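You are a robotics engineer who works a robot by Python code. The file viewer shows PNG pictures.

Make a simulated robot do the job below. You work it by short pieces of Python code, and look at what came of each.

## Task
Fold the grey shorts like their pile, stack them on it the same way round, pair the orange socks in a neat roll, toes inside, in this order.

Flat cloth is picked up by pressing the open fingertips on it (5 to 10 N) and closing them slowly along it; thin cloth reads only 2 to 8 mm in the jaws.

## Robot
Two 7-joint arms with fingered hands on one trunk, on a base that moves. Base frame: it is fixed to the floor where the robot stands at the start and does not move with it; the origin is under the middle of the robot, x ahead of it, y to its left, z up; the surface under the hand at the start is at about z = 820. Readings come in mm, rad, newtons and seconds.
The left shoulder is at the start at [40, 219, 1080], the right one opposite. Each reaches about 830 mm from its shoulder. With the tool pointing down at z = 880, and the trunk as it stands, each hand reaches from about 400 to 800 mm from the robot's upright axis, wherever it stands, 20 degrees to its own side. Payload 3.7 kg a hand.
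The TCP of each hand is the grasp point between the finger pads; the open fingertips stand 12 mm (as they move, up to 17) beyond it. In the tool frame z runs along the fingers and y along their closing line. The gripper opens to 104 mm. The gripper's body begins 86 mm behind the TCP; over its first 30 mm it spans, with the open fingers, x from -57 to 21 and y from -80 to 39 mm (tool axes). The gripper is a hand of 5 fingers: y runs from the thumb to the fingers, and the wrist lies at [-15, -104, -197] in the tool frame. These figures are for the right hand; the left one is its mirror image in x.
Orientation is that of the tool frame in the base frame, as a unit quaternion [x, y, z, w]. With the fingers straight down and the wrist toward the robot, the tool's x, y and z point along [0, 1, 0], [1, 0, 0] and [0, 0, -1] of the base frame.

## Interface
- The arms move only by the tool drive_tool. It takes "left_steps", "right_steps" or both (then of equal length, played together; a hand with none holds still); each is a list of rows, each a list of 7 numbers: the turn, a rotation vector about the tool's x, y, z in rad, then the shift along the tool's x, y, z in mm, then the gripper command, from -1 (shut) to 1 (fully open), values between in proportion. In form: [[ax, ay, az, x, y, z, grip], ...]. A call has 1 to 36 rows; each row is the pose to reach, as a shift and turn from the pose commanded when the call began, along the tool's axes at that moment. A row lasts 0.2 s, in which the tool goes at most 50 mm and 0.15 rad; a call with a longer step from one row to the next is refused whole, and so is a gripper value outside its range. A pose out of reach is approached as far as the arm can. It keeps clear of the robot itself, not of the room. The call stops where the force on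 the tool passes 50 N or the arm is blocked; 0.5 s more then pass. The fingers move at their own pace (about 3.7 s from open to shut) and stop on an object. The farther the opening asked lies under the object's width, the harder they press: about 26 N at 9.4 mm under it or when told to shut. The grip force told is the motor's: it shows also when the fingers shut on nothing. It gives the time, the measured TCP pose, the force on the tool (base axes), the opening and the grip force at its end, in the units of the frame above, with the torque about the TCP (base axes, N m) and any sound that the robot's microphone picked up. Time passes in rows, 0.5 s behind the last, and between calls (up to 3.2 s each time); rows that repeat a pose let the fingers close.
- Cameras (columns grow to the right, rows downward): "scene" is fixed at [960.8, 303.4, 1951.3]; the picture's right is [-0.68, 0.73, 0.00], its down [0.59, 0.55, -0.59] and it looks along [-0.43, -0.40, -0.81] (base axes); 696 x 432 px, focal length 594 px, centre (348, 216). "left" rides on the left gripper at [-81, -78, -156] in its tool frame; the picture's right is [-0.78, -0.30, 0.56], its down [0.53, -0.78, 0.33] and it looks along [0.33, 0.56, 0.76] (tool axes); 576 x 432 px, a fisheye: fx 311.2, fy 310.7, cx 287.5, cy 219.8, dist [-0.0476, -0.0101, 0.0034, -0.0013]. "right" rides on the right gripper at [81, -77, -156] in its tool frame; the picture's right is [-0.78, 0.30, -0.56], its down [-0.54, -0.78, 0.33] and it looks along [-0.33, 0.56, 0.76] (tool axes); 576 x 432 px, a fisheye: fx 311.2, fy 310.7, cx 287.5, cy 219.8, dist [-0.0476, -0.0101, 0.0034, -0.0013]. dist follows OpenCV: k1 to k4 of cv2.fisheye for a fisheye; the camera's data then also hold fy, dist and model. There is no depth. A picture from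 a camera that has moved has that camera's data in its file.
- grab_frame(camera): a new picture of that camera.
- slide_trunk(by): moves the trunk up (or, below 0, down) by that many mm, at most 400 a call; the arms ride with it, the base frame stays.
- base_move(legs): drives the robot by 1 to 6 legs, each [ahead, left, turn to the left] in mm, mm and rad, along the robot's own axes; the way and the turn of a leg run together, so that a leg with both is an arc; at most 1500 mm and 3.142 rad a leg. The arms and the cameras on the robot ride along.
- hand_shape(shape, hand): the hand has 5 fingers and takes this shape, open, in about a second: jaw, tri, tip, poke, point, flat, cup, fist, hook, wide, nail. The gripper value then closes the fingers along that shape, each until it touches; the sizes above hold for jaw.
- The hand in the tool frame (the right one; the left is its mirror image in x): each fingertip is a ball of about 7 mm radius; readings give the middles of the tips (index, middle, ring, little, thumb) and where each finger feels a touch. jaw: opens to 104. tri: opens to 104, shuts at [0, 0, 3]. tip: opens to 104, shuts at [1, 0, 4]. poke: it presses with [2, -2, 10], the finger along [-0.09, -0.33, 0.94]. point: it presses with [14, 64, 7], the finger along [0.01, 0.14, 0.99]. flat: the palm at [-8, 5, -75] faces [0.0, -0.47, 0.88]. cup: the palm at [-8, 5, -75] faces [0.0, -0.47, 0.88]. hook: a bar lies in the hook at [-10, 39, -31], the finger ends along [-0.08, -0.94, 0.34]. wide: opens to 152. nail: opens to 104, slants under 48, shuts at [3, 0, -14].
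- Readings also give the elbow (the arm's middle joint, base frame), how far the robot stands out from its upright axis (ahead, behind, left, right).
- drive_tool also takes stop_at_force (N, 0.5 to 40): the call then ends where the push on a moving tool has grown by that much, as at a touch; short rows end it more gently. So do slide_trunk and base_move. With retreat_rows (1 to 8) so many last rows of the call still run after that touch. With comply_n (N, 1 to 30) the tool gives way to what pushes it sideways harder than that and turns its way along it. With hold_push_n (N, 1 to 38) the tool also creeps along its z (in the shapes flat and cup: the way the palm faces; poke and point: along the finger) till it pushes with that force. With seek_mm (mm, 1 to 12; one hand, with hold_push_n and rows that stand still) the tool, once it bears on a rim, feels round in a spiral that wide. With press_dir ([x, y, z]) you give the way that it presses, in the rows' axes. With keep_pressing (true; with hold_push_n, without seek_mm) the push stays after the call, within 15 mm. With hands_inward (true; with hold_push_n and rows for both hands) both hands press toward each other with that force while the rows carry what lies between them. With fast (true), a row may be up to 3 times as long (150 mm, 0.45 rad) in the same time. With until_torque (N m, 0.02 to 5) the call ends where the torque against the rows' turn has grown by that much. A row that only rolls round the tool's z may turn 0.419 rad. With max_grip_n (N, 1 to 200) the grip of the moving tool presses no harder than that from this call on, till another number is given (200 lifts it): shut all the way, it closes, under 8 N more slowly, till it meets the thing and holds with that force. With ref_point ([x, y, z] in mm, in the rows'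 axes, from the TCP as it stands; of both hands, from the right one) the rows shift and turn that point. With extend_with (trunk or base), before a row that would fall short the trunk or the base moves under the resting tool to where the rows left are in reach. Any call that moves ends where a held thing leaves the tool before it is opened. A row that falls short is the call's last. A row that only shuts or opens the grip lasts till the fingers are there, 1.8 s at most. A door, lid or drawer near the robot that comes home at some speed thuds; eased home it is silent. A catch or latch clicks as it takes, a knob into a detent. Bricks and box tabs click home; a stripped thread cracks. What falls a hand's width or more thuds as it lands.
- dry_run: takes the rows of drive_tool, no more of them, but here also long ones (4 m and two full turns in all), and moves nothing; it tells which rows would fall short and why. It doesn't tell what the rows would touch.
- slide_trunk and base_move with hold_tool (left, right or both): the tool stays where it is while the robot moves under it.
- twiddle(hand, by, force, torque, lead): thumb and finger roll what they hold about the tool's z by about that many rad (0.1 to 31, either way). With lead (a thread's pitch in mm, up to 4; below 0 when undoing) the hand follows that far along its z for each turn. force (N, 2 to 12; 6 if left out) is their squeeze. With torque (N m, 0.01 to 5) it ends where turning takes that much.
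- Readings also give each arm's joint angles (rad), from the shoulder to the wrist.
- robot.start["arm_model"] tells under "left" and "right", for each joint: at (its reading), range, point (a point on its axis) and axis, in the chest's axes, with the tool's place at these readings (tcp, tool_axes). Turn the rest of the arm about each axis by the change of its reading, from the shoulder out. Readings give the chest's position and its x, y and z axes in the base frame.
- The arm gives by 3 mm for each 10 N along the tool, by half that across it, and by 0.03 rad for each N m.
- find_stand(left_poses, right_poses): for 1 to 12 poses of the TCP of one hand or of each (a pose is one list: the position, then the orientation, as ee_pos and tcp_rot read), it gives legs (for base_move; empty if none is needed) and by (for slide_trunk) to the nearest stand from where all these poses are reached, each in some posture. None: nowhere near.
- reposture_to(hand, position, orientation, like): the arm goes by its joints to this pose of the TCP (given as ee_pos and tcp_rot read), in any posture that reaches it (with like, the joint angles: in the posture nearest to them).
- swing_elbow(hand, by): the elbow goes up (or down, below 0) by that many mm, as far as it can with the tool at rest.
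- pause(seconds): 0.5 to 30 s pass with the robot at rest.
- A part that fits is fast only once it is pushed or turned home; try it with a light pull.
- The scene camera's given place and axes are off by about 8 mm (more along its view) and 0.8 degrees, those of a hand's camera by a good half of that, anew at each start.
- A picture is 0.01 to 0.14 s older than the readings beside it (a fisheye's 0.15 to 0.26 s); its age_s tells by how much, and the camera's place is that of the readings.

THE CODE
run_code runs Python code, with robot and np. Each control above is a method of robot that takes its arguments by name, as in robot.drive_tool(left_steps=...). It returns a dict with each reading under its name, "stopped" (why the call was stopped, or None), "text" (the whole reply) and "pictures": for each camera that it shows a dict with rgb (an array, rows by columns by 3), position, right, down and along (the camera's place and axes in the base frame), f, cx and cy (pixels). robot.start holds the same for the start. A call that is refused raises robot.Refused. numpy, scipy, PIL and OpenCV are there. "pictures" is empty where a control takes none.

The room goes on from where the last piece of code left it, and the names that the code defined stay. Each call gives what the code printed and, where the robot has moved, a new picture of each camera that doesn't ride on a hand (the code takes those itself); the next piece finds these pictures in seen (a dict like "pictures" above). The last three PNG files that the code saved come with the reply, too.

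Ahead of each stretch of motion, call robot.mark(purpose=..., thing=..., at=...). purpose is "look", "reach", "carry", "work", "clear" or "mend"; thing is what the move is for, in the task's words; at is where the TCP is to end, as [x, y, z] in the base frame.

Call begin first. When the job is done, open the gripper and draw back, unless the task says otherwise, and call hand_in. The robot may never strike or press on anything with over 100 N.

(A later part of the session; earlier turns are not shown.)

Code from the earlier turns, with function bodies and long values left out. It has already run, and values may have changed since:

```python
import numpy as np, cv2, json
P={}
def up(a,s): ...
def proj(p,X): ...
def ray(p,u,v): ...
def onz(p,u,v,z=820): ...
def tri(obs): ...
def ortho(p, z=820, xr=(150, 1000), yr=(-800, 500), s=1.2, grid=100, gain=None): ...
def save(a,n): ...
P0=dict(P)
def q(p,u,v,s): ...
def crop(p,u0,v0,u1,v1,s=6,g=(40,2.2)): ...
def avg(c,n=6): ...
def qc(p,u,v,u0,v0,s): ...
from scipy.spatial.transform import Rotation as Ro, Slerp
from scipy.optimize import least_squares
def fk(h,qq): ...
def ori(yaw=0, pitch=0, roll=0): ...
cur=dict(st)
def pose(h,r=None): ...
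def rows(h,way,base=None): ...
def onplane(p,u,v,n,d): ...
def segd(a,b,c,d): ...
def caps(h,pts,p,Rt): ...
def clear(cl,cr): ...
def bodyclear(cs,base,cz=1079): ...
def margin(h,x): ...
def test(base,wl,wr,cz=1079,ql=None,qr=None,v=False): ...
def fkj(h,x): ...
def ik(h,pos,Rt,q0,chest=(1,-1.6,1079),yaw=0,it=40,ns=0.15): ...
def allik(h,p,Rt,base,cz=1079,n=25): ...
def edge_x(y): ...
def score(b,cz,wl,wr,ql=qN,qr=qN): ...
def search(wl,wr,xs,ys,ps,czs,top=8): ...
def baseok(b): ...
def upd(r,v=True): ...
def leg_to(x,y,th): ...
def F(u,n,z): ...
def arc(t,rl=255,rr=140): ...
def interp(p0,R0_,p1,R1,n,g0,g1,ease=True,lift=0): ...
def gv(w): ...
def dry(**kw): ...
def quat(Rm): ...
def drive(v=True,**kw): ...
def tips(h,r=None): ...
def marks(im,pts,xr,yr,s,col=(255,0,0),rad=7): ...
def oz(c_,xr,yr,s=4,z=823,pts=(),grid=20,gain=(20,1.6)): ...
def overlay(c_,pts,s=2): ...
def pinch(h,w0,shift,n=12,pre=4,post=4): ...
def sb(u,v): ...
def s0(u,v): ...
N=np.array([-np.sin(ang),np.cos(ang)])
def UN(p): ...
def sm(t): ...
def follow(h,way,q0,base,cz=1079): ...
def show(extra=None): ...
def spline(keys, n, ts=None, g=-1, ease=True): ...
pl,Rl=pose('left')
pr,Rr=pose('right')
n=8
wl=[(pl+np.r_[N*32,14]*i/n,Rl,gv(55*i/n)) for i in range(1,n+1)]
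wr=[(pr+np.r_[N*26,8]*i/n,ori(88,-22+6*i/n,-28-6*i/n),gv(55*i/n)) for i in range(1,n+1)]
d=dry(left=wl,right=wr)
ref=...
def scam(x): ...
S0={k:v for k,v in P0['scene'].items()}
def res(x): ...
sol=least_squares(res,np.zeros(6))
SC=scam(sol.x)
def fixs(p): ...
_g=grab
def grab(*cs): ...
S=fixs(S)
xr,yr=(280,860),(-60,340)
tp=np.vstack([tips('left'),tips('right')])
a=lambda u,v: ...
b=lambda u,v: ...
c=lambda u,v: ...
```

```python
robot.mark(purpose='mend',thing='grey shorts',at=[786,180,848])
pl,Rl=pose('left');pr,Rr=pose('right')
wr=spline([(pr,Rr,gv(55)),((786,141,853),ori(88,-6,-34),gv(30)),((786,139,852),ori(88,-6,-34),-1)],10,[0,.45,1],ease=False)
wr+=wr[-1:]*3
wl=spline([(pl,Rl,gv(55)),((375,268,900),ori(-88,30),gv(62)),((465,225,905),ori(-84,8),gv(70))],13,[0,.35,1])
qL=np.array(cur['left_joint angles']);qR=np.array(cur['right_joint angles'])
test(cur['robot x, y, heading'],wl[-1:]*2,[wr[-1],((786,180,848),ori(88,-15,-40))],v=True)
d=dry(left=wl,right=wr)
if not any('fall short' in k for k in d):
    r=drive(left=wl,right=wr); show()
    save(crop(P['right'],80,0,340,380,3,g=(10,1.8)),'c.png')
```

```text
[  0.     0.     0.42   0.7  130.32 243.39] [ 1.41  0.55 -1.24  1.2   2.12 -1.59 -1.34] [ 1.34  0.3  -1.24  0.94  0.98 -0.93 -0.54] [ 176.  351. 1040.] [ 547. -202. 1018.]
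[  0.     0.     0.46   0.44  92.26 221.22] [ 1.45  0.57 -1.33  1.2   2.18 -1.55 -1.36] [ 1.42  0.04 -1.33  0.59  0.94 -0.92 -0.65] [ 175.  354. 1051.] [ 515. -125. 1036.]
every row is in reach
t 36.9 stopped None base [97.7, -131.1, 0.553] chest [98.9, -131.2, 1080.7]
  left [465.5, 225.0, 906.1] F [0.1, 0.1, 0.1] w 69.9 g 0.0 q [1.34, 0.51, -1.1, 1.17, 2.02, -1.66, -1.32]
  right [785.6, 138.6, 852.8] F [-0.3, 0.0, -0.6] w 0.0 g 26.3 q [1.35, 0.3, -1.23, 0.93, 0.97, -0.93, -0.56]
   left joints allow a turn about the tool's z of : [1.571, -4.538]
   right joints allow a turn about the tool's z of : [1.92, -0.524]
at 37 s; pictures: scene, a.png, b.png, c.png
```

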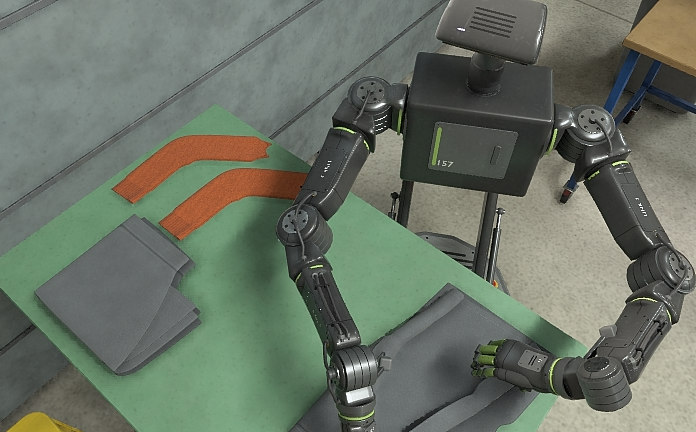

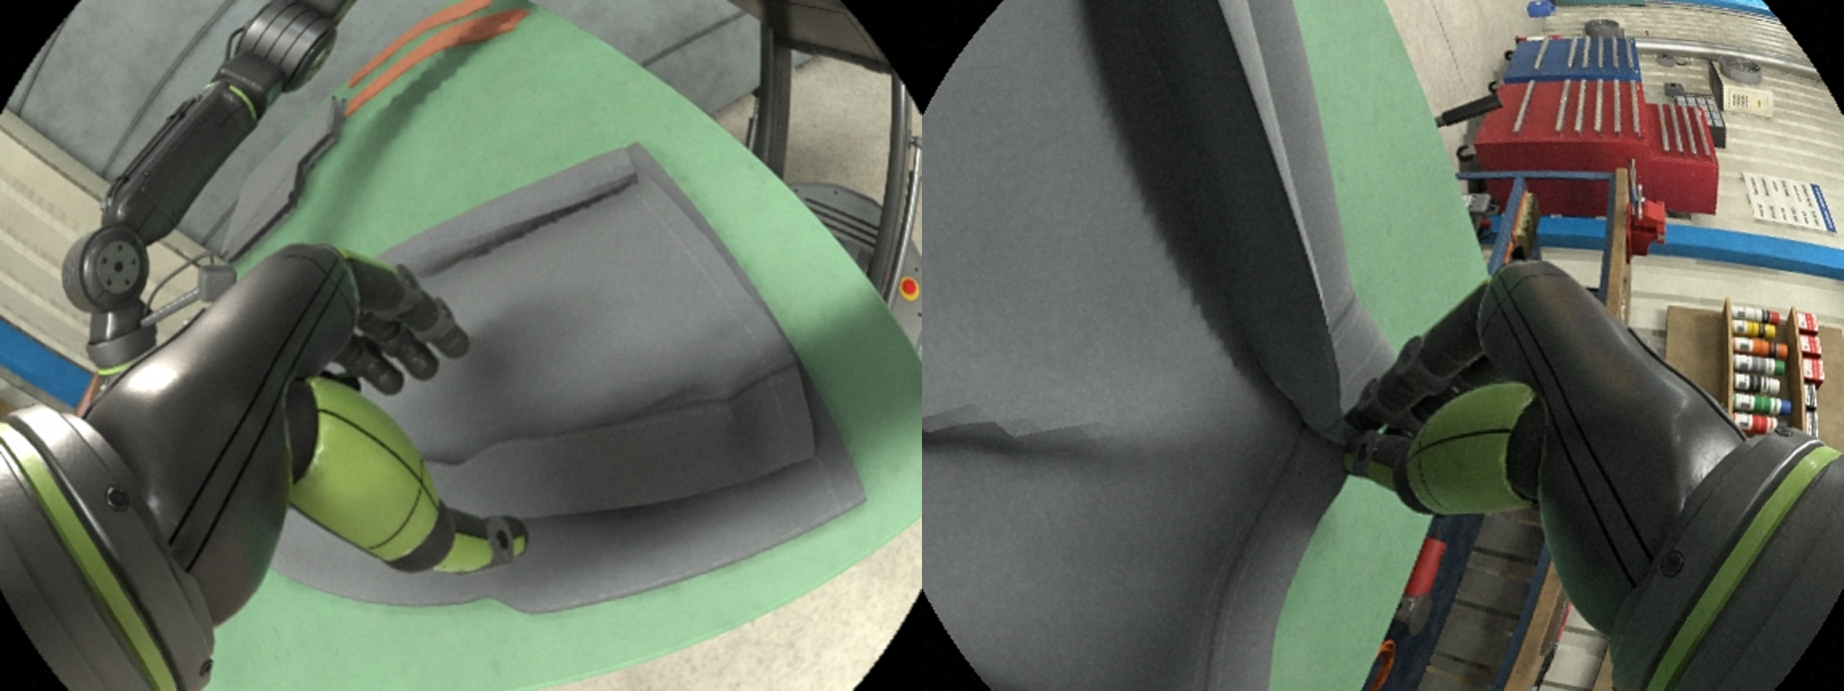

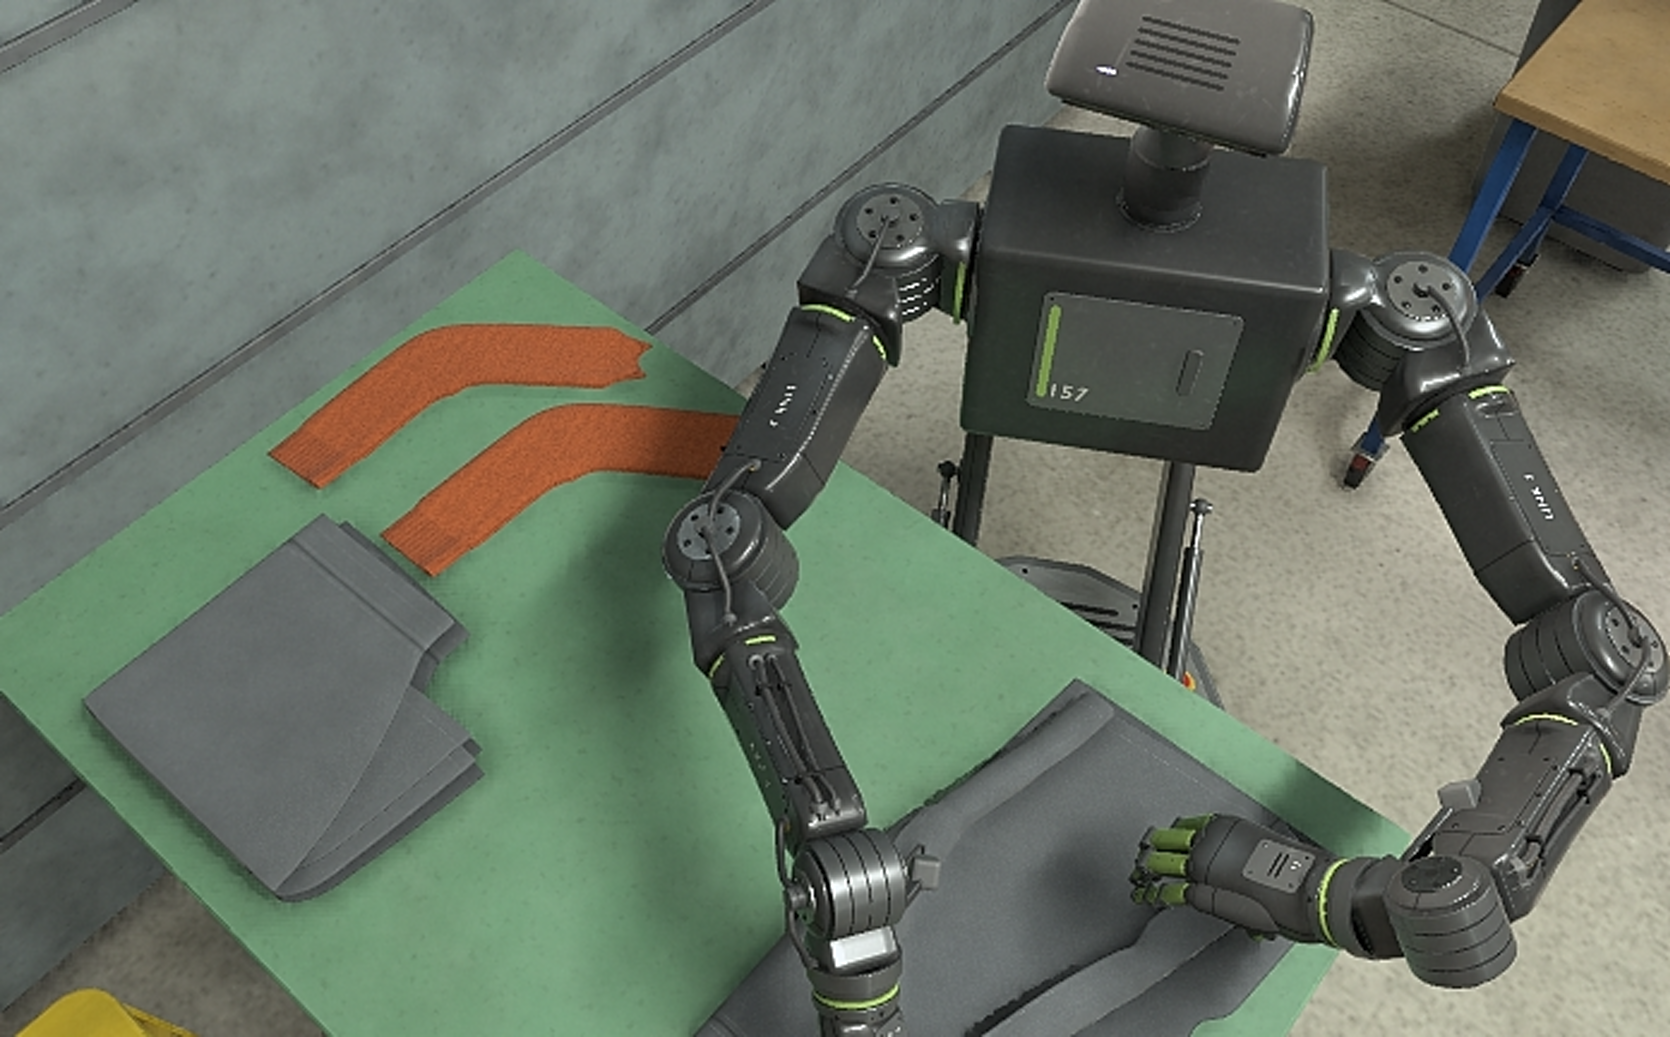

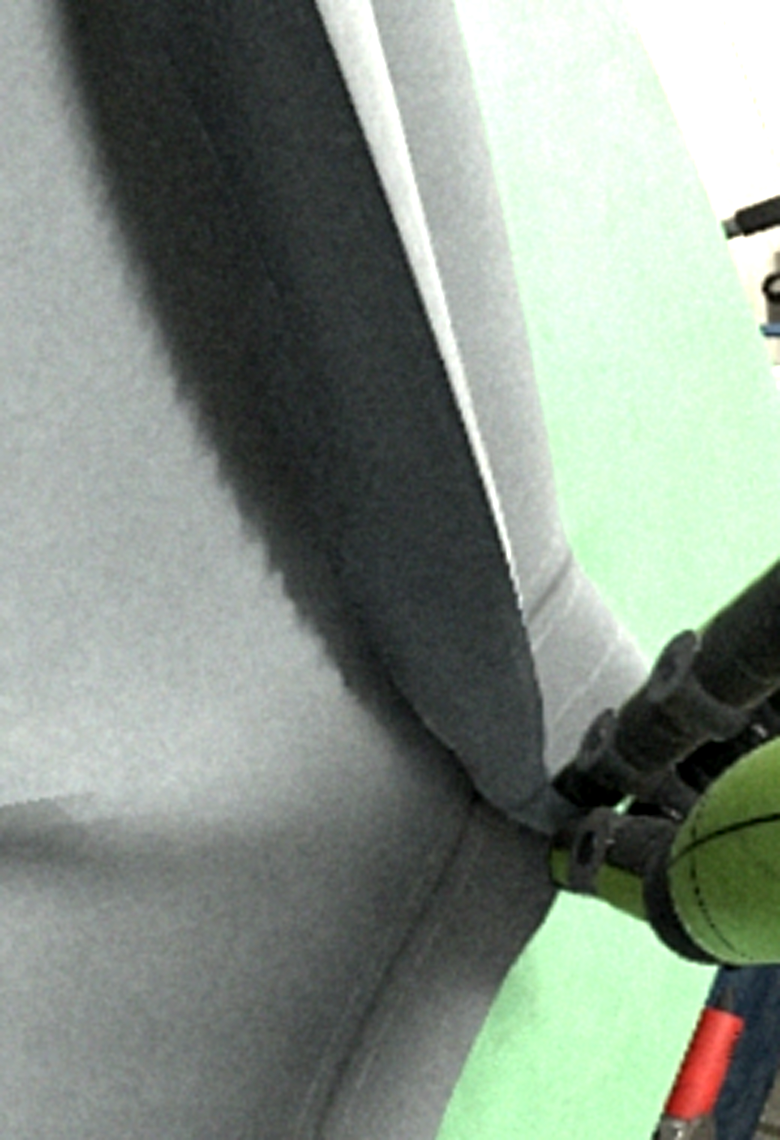

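```python
Lprev=P['left']
pr,Rr=pose('right')
wr=spline([(pr,Rr),((786,158,868),ori(88,-10,-37)),((786,177,856),ori(88,-16,-40))],8,[0,.5,1])
d=dry(right=wr)
if not any('fall short' in k for k in d):
    r=drive(right=wr); show()
    save(crop(P['right'],80,0,340,380,3,g=(10,1.8)),'c.png')
```

```text
every row is in reach
t 42.6 stopped None base [97.7, -131.1, 0.553] chest [98.8, -130.7, 1080.7]
  left [465.3, 225.4, 906.0] F [0.0, 0.0, 0.1] w 69.9 g 0.0 q [1.34, 0.52, -1.1, 1.18, 2.02, -1.66, -1.32]
  right [786.0, 177.7, 855.6] F [-0.3, -0.9, -0.3] w 0.0 g 26.1 q [1.42, 0.04, -1.29, 0.57, 0.92, -0.95, -0.68]
   right joints allow a turn about the tool's z of : [1.571, 0.0]
at 43 s; pictures: scene, a.png, b.png, c.png
```

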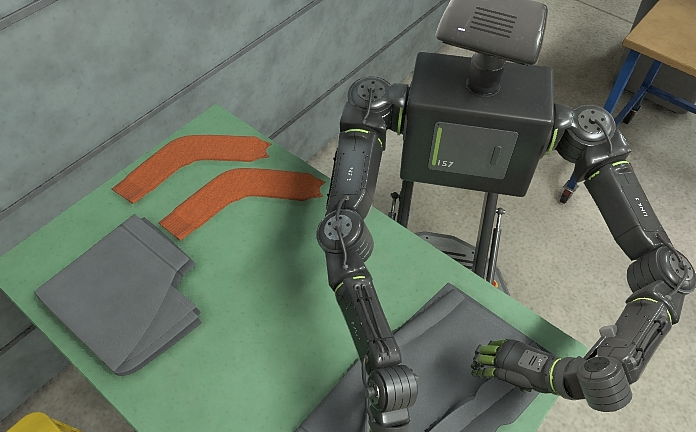

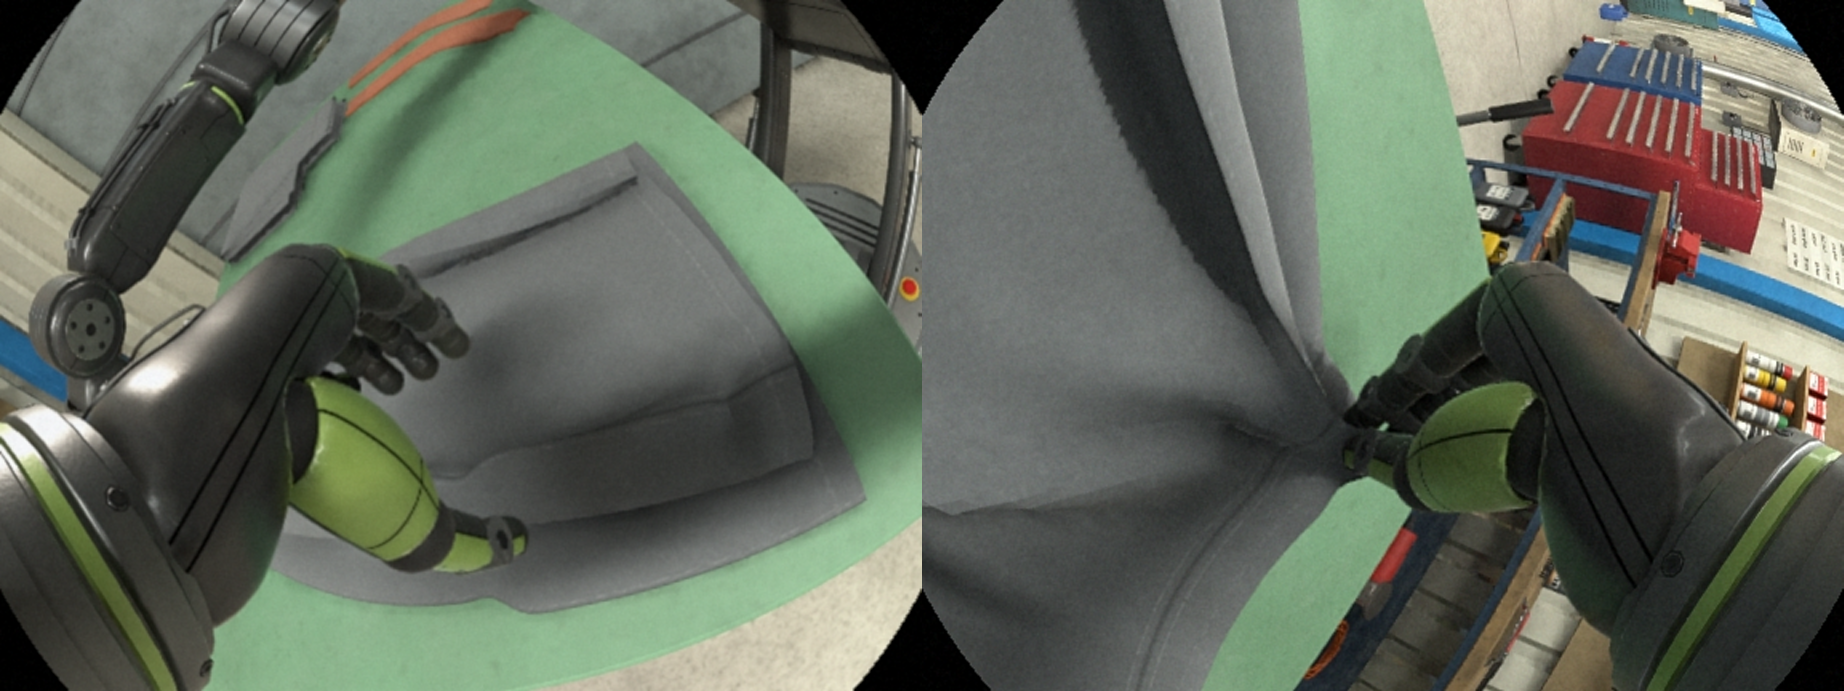

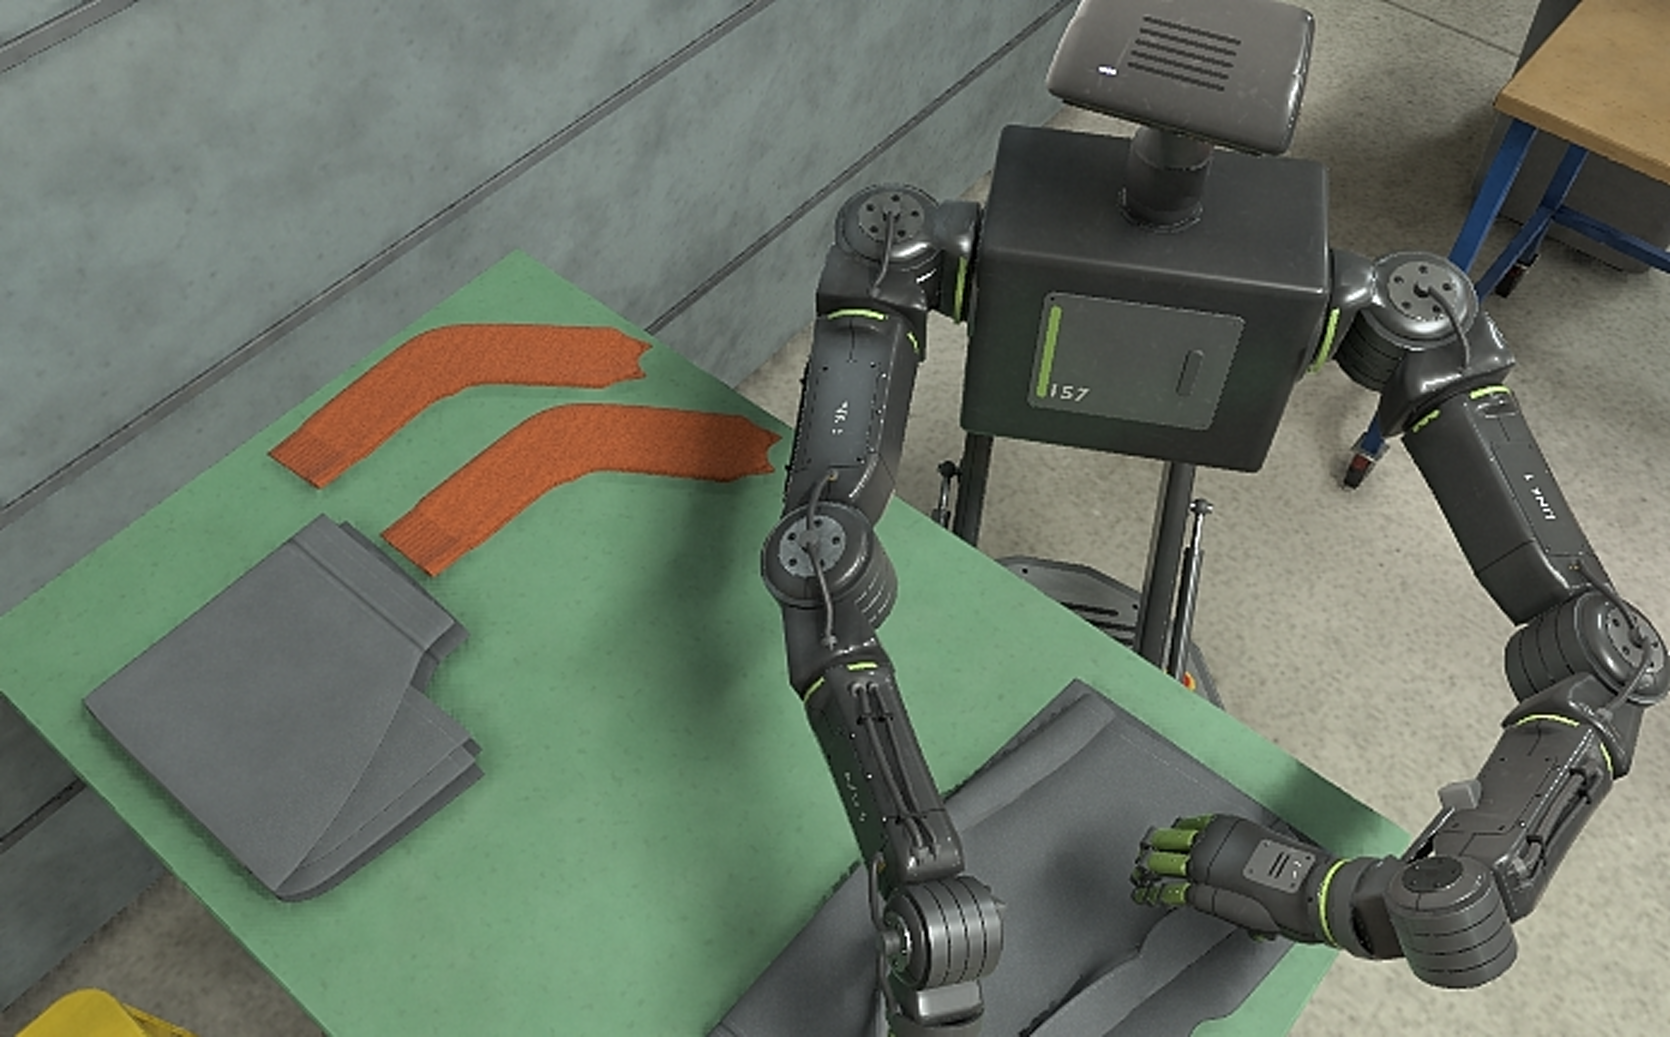

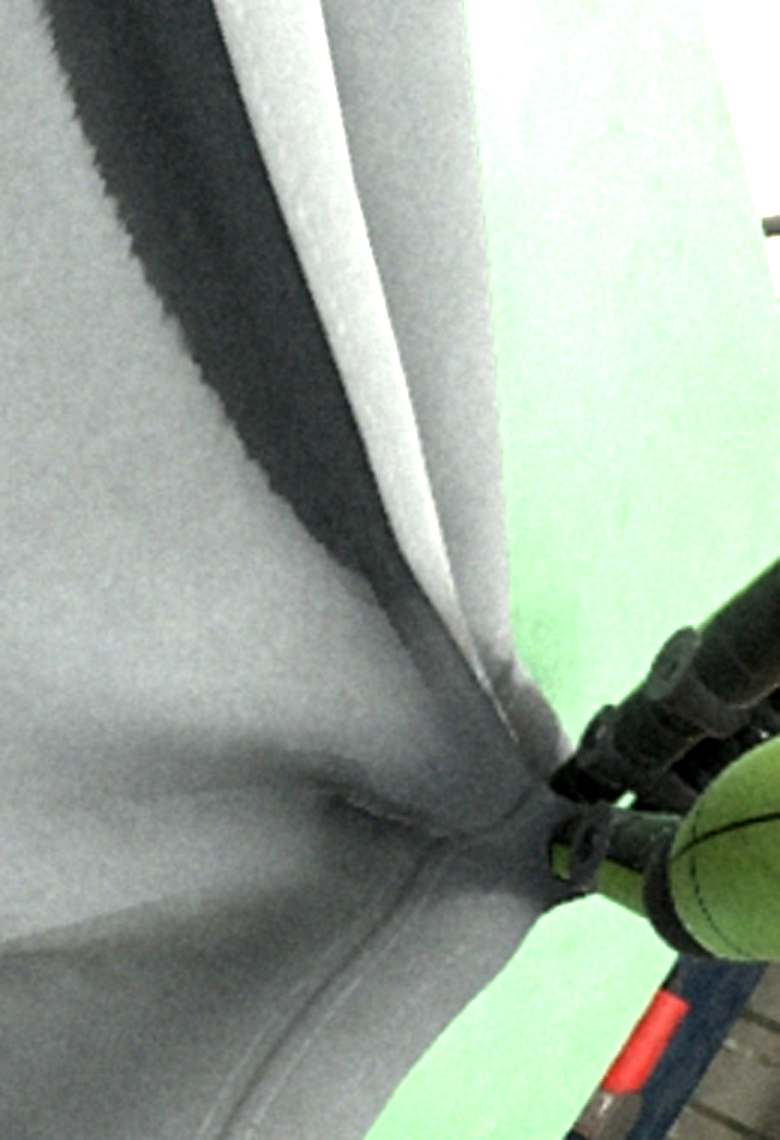

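```python
Sa,_=avg('scene',4);Sa=fixs(Sa); La=dict(P['left']); La['rgb']=avg('left',4)[0]['rgb']
save(crop(Sa,400,340,560,432,9,g=(40,2.6)),'a.png')
save(crop(La,240,190,560,400,5,g=(40,2.6)),'b.png')
xr,yr=(300,640),(-20,340)
save(np.hstack([oz(Sa,xr,yr,s=2.4,z=835,grid=20,gain=(40,2.4)),oz(La,xr,yr,s=2.4,z=835,grid=20,gain=(40,2.4))]),'c.png')
print(La['position'])
```

```text
[ 377.55236681  317.8653541  1049.27499095]
at 43 s; pictures: a.png, b.png, c.png
```

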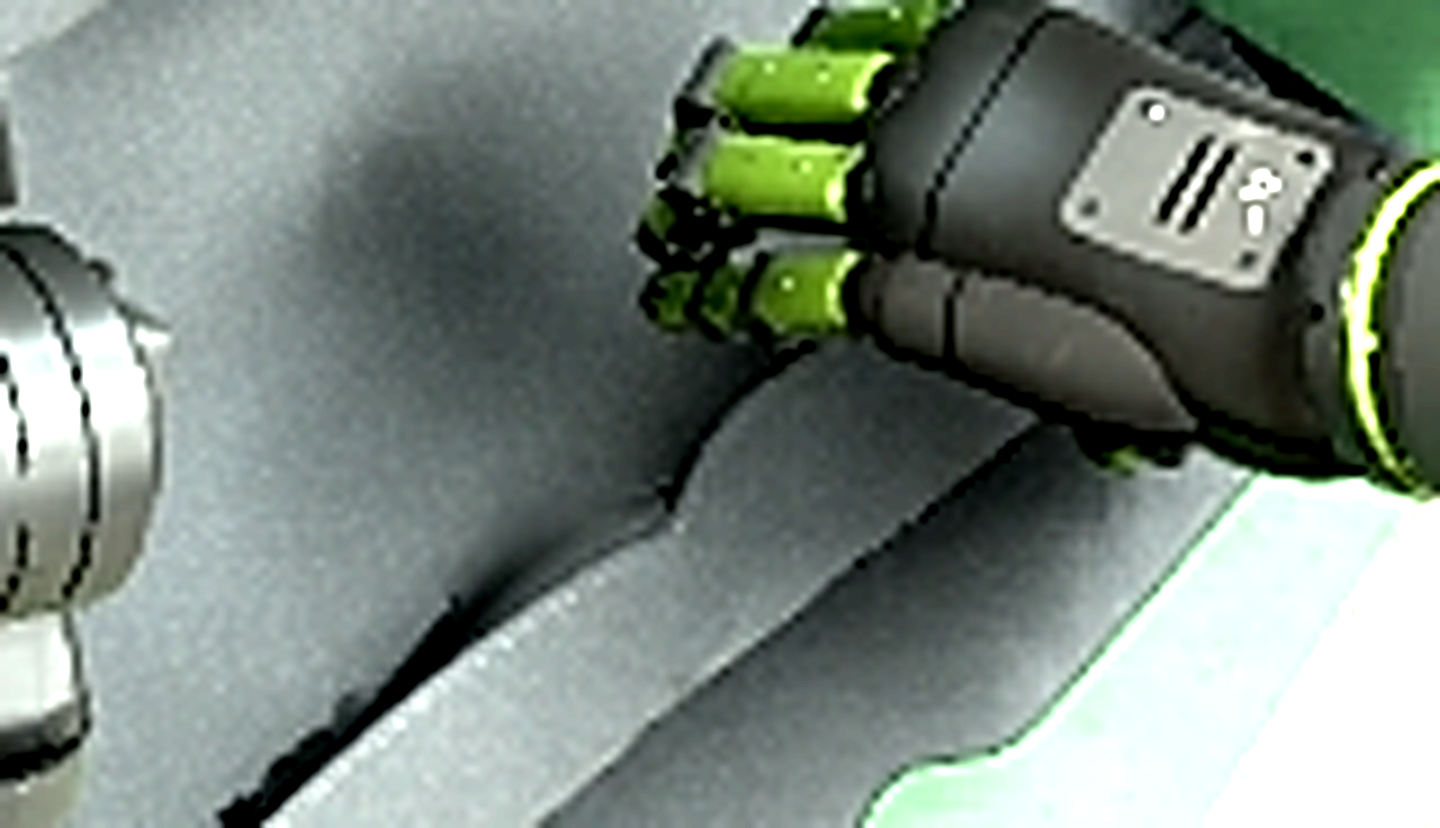

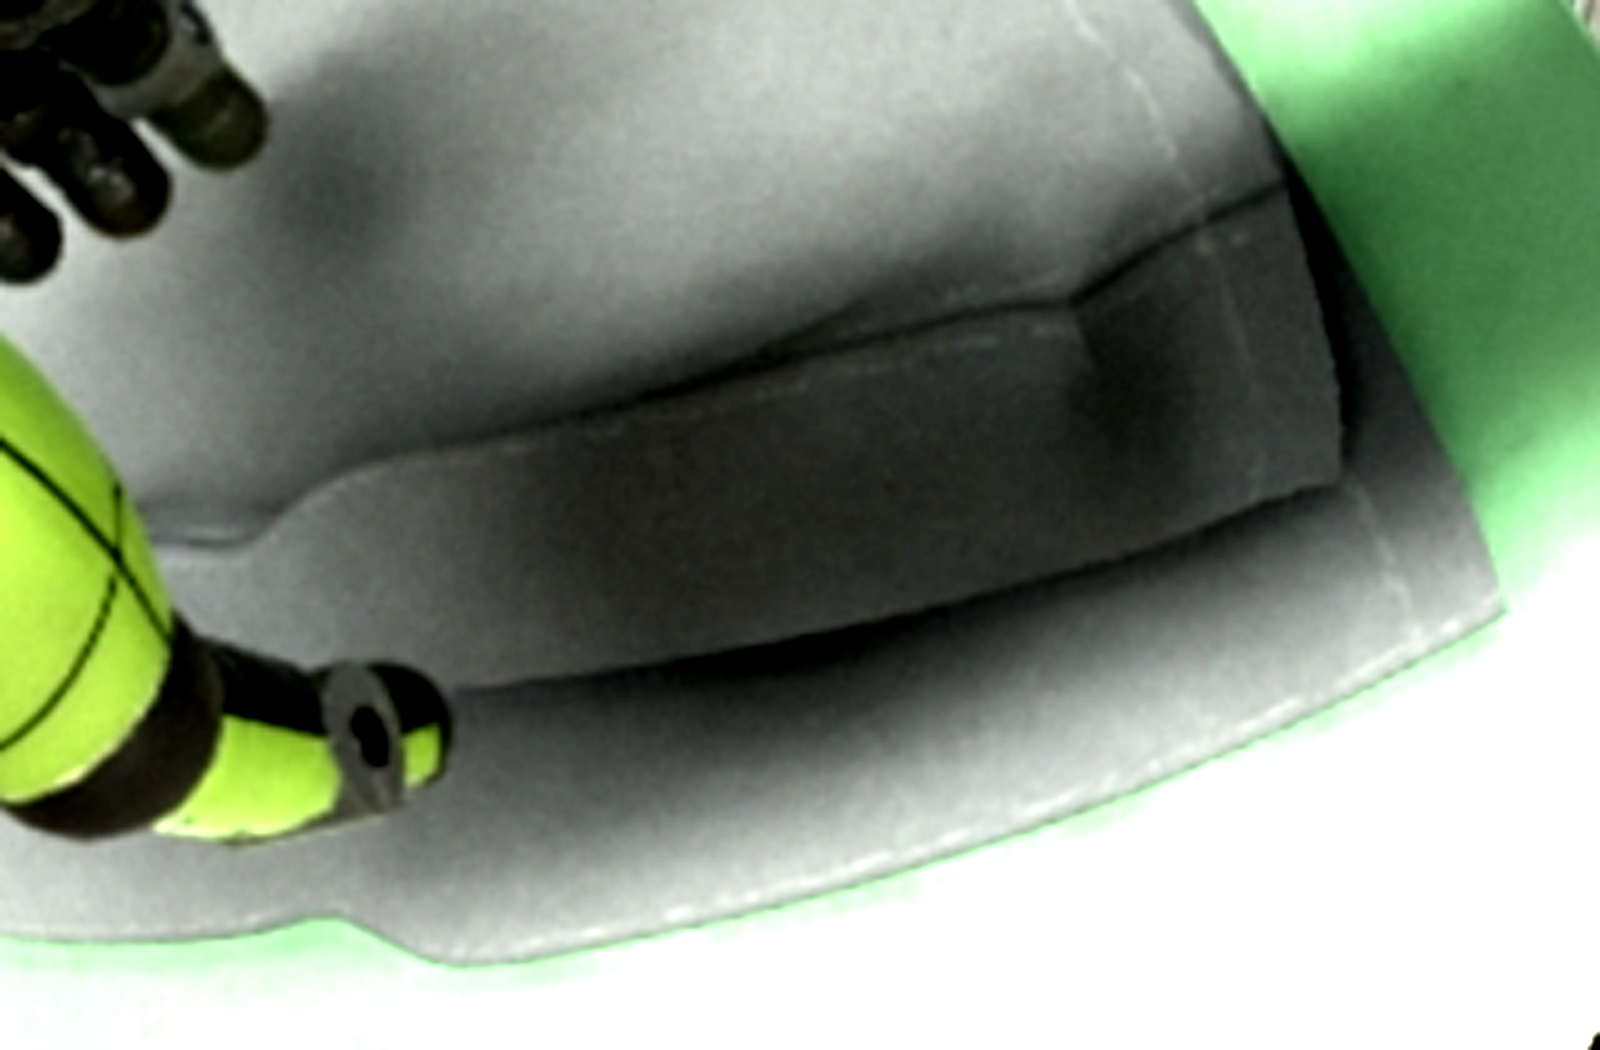

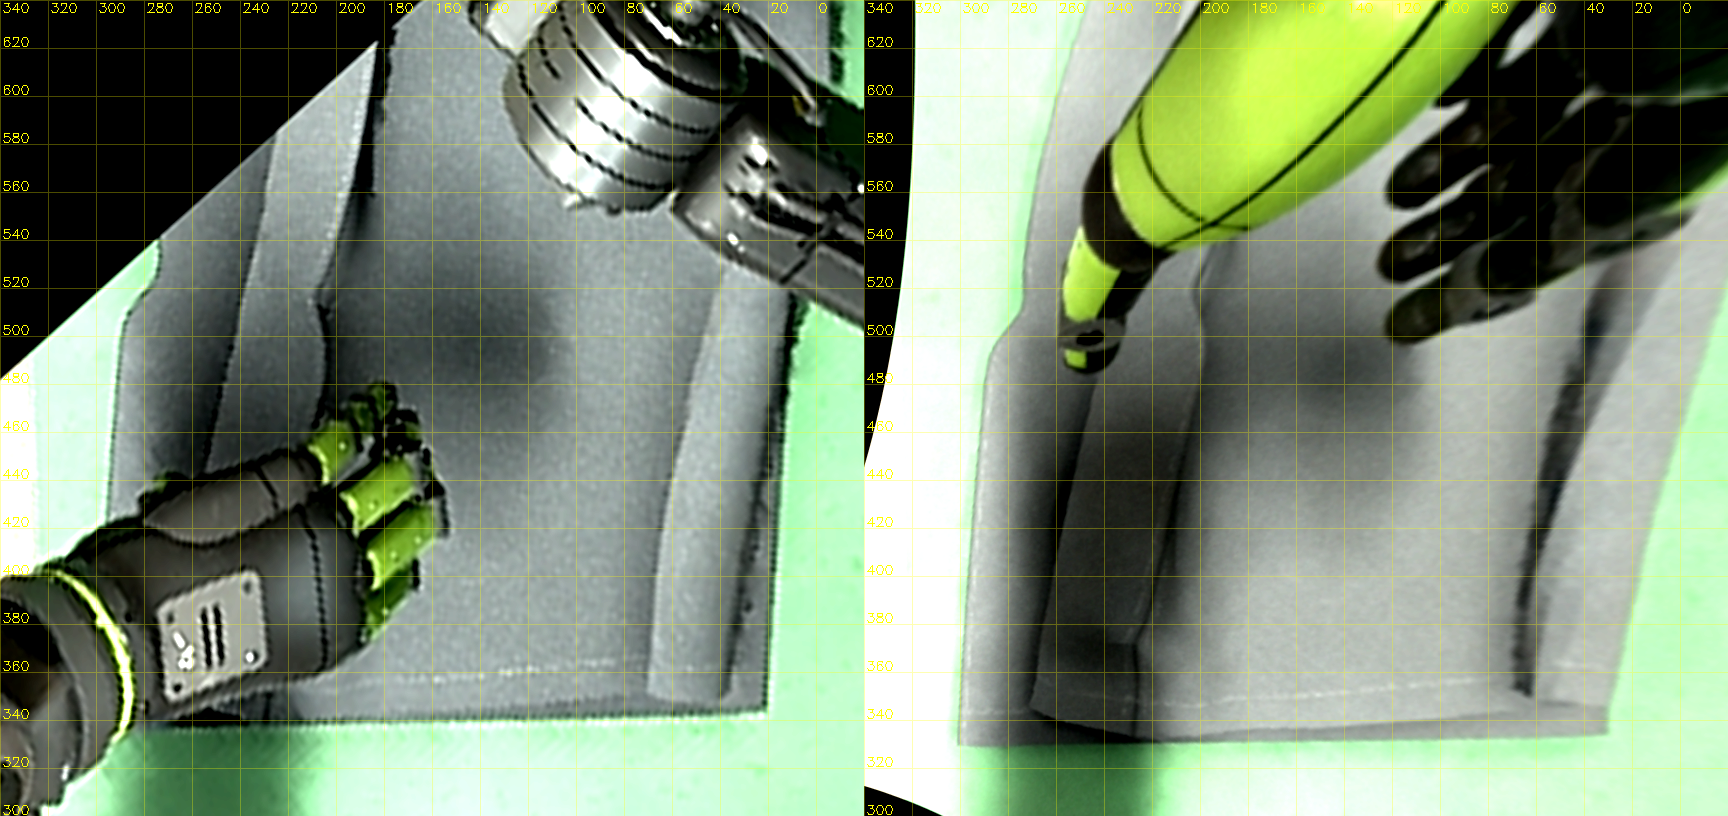

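```python
robot.mark(purpose='mend',thing='grey shorts',at=[385,280,848])
pl,Rl=pose('left')
wl=spline([(pl,Rl,gv(70)),((400,226,880),ori(-98,2),gv(46)),((385,227,839),ori(-102,0),gv(40))],8,[0,.6,1])
d=dry(left=wl)
if not any('fall short' in k for k in d):
    r=drive(left=wl)
    r=drive(left=pinch('left',40,(0,0,0),n=9,pre=3,post=3),hold_push_n=2)
    show(); save(crop(P['left'],200,140,460,400,4,g=(20,2.2)),'c.png')
```

```text
every row is in reach
t 45.5 stopped None base [97.7, -131.1, 0.553] chest [98.7, -130.8, 1080.8]
  left [384.0, 226.8, 838.7] F [0.1, -0.1, 0.2] w 42.1 g 5.3 q [1.22, 0.66, -1.17, 1.49, 1.93, -1.71, -1.49]
  right [786.1, 177.6, 855.8] F [-0.3, -1.2, -0.9] w 0.0 g 26.3 q [1.42, 0.04, -1.29, 0.57, 0.92, -0.95, -0.68]
   left joints allow a turn about the tool's z of : [1.745, -4.014]
t 50.0 stopped None base [97.8, -131.1, 0.553] chest [98.7, -131.2, 1080.8]
  left [384.7, 226.1, 835.4] F [1.3, -0.8, 2.5] w 6.2 g 26.0 q [1.22, 0.66, -1.17, 1.48, 1.92, -1.7, -1.49]
  right [786.2, 177.3, 855.8] F [-0.1, -1.1, -0.6] w 0.0 g 26.2 q [1.42, 0.04, -1.29, 0.57, 0.92, -0.94, -0.69]
   left_mean force : [0.02, -0.49, 1.53]
   right_mean force : [-0.2, -1.07, -0.7]
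   left joints allow a turn about the tool's z of : [1.745, -4.014]
at 50 s; pictures: scene, a.png, b.png, c.png
```

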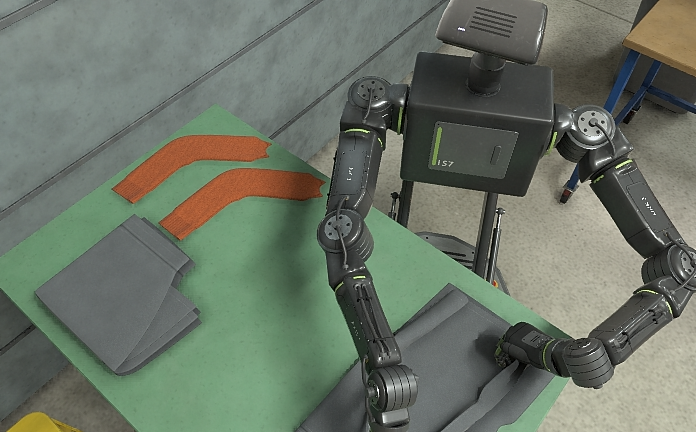

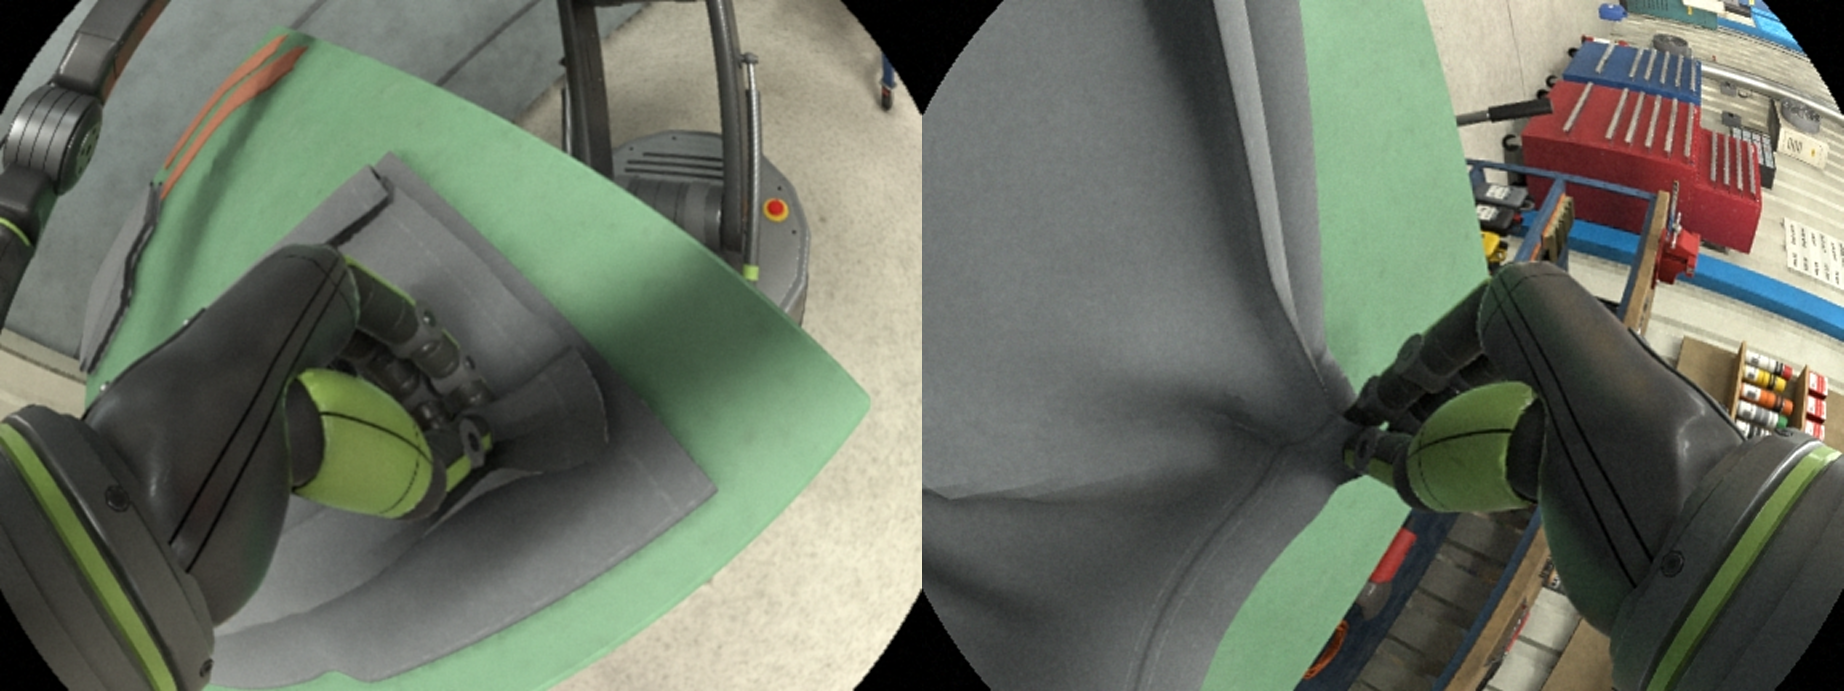

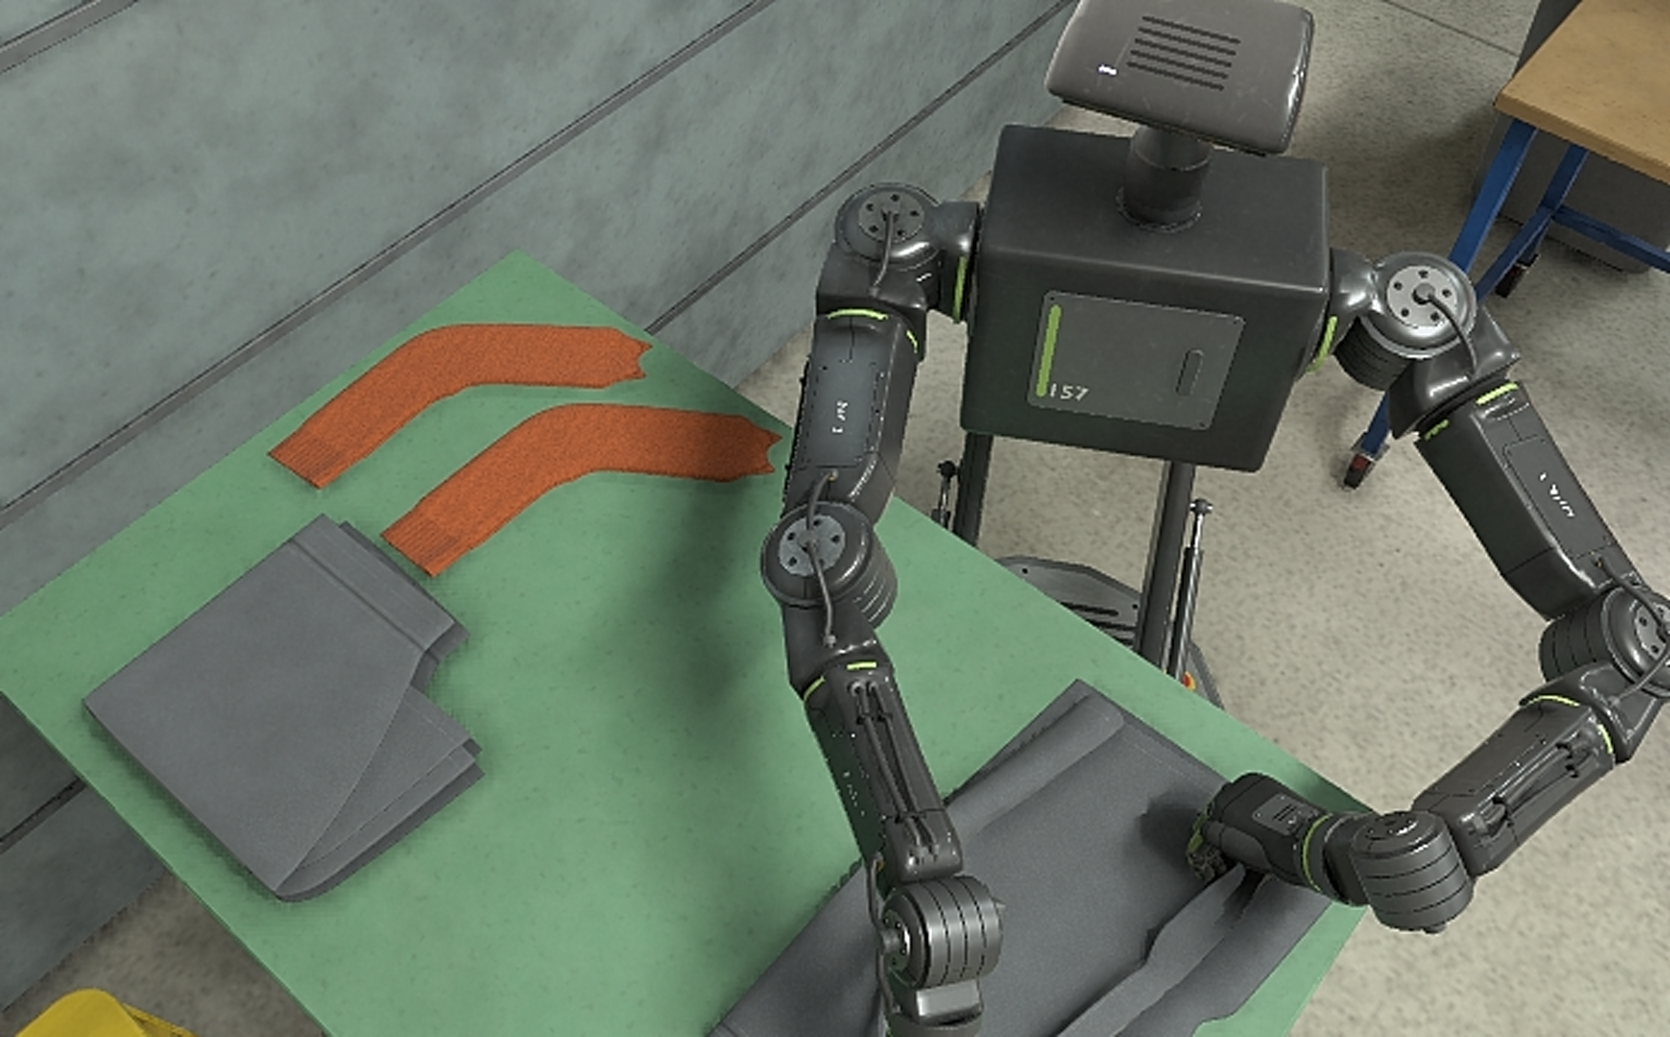

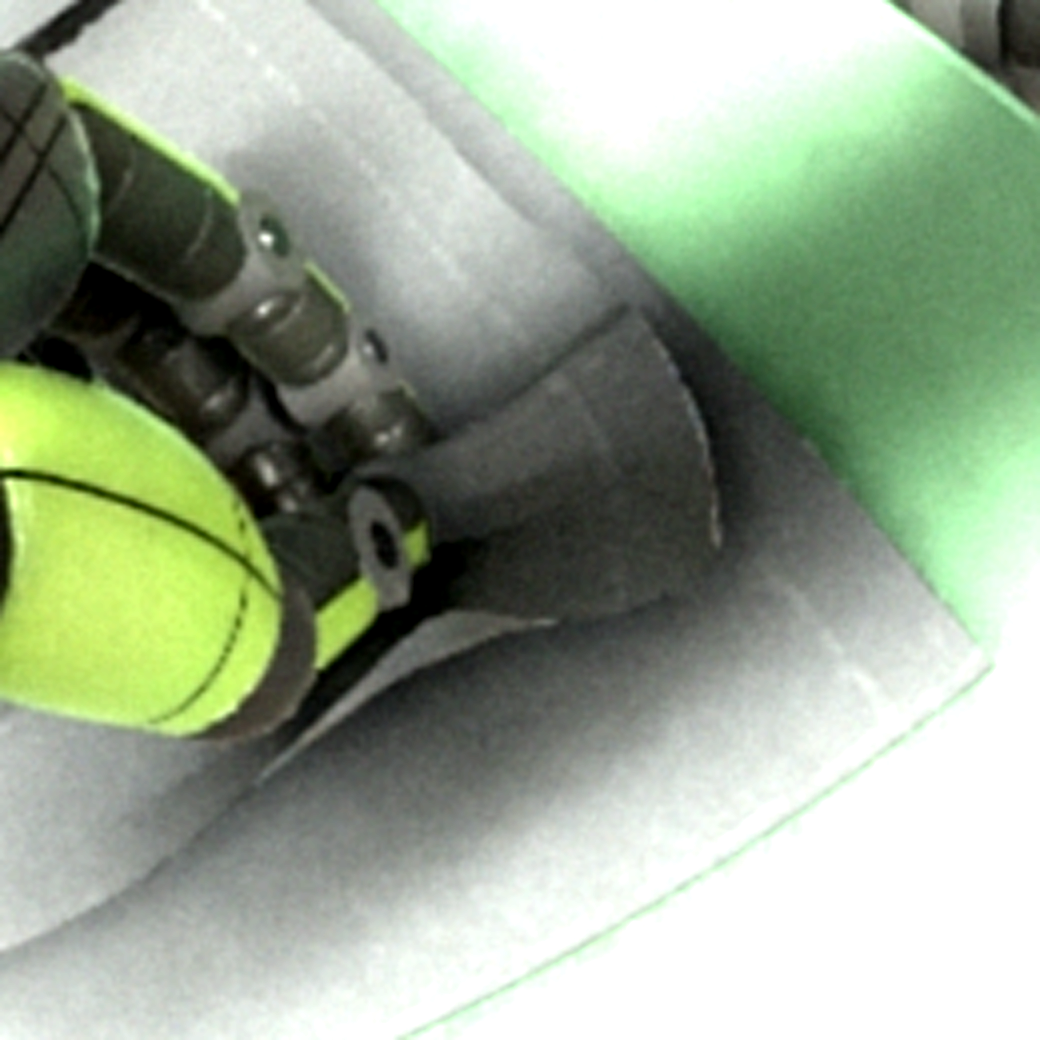

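```python
pl,Rl=pose('left')
wl=spline([(pl,Rl),((383,236,880),ori(-100,8)),((379,250,935),ori(-96,20))],8,[0,.45,1])
d=dry(left=wl)
if not any('fall short' in k for k in d):
    r=drive(left=wl)
    show(); save(crop(P['scene'],380,270,620,432,6,g=(30,2.0)),'c.png')
```

```text
every row is in reach
t 55.7 stopped None base [97.7, -131.1, 0.553] chest [98.6, -130.3, 1080.9]
  left [378.6, 250.2, 934.2] F [1.3, -0.9, -0.9] w 2.2 g 25.4 q [1.26, 0.68, -1.0, 1.25, 2.26, -1.89, -1.45]
  right [785.8, 178.1, 856.0] F [-1.0, -0.3, -0.2] w 0.0 g 26.3 q [1.42, 0.04, -1.29, 0.58, 0.92, -0.95, -0.68]
   left joints allow a turn about the tool's z of : [1.222, -4.887]
at 56 s; pictures: scene, a.png, b.png, c.png
```

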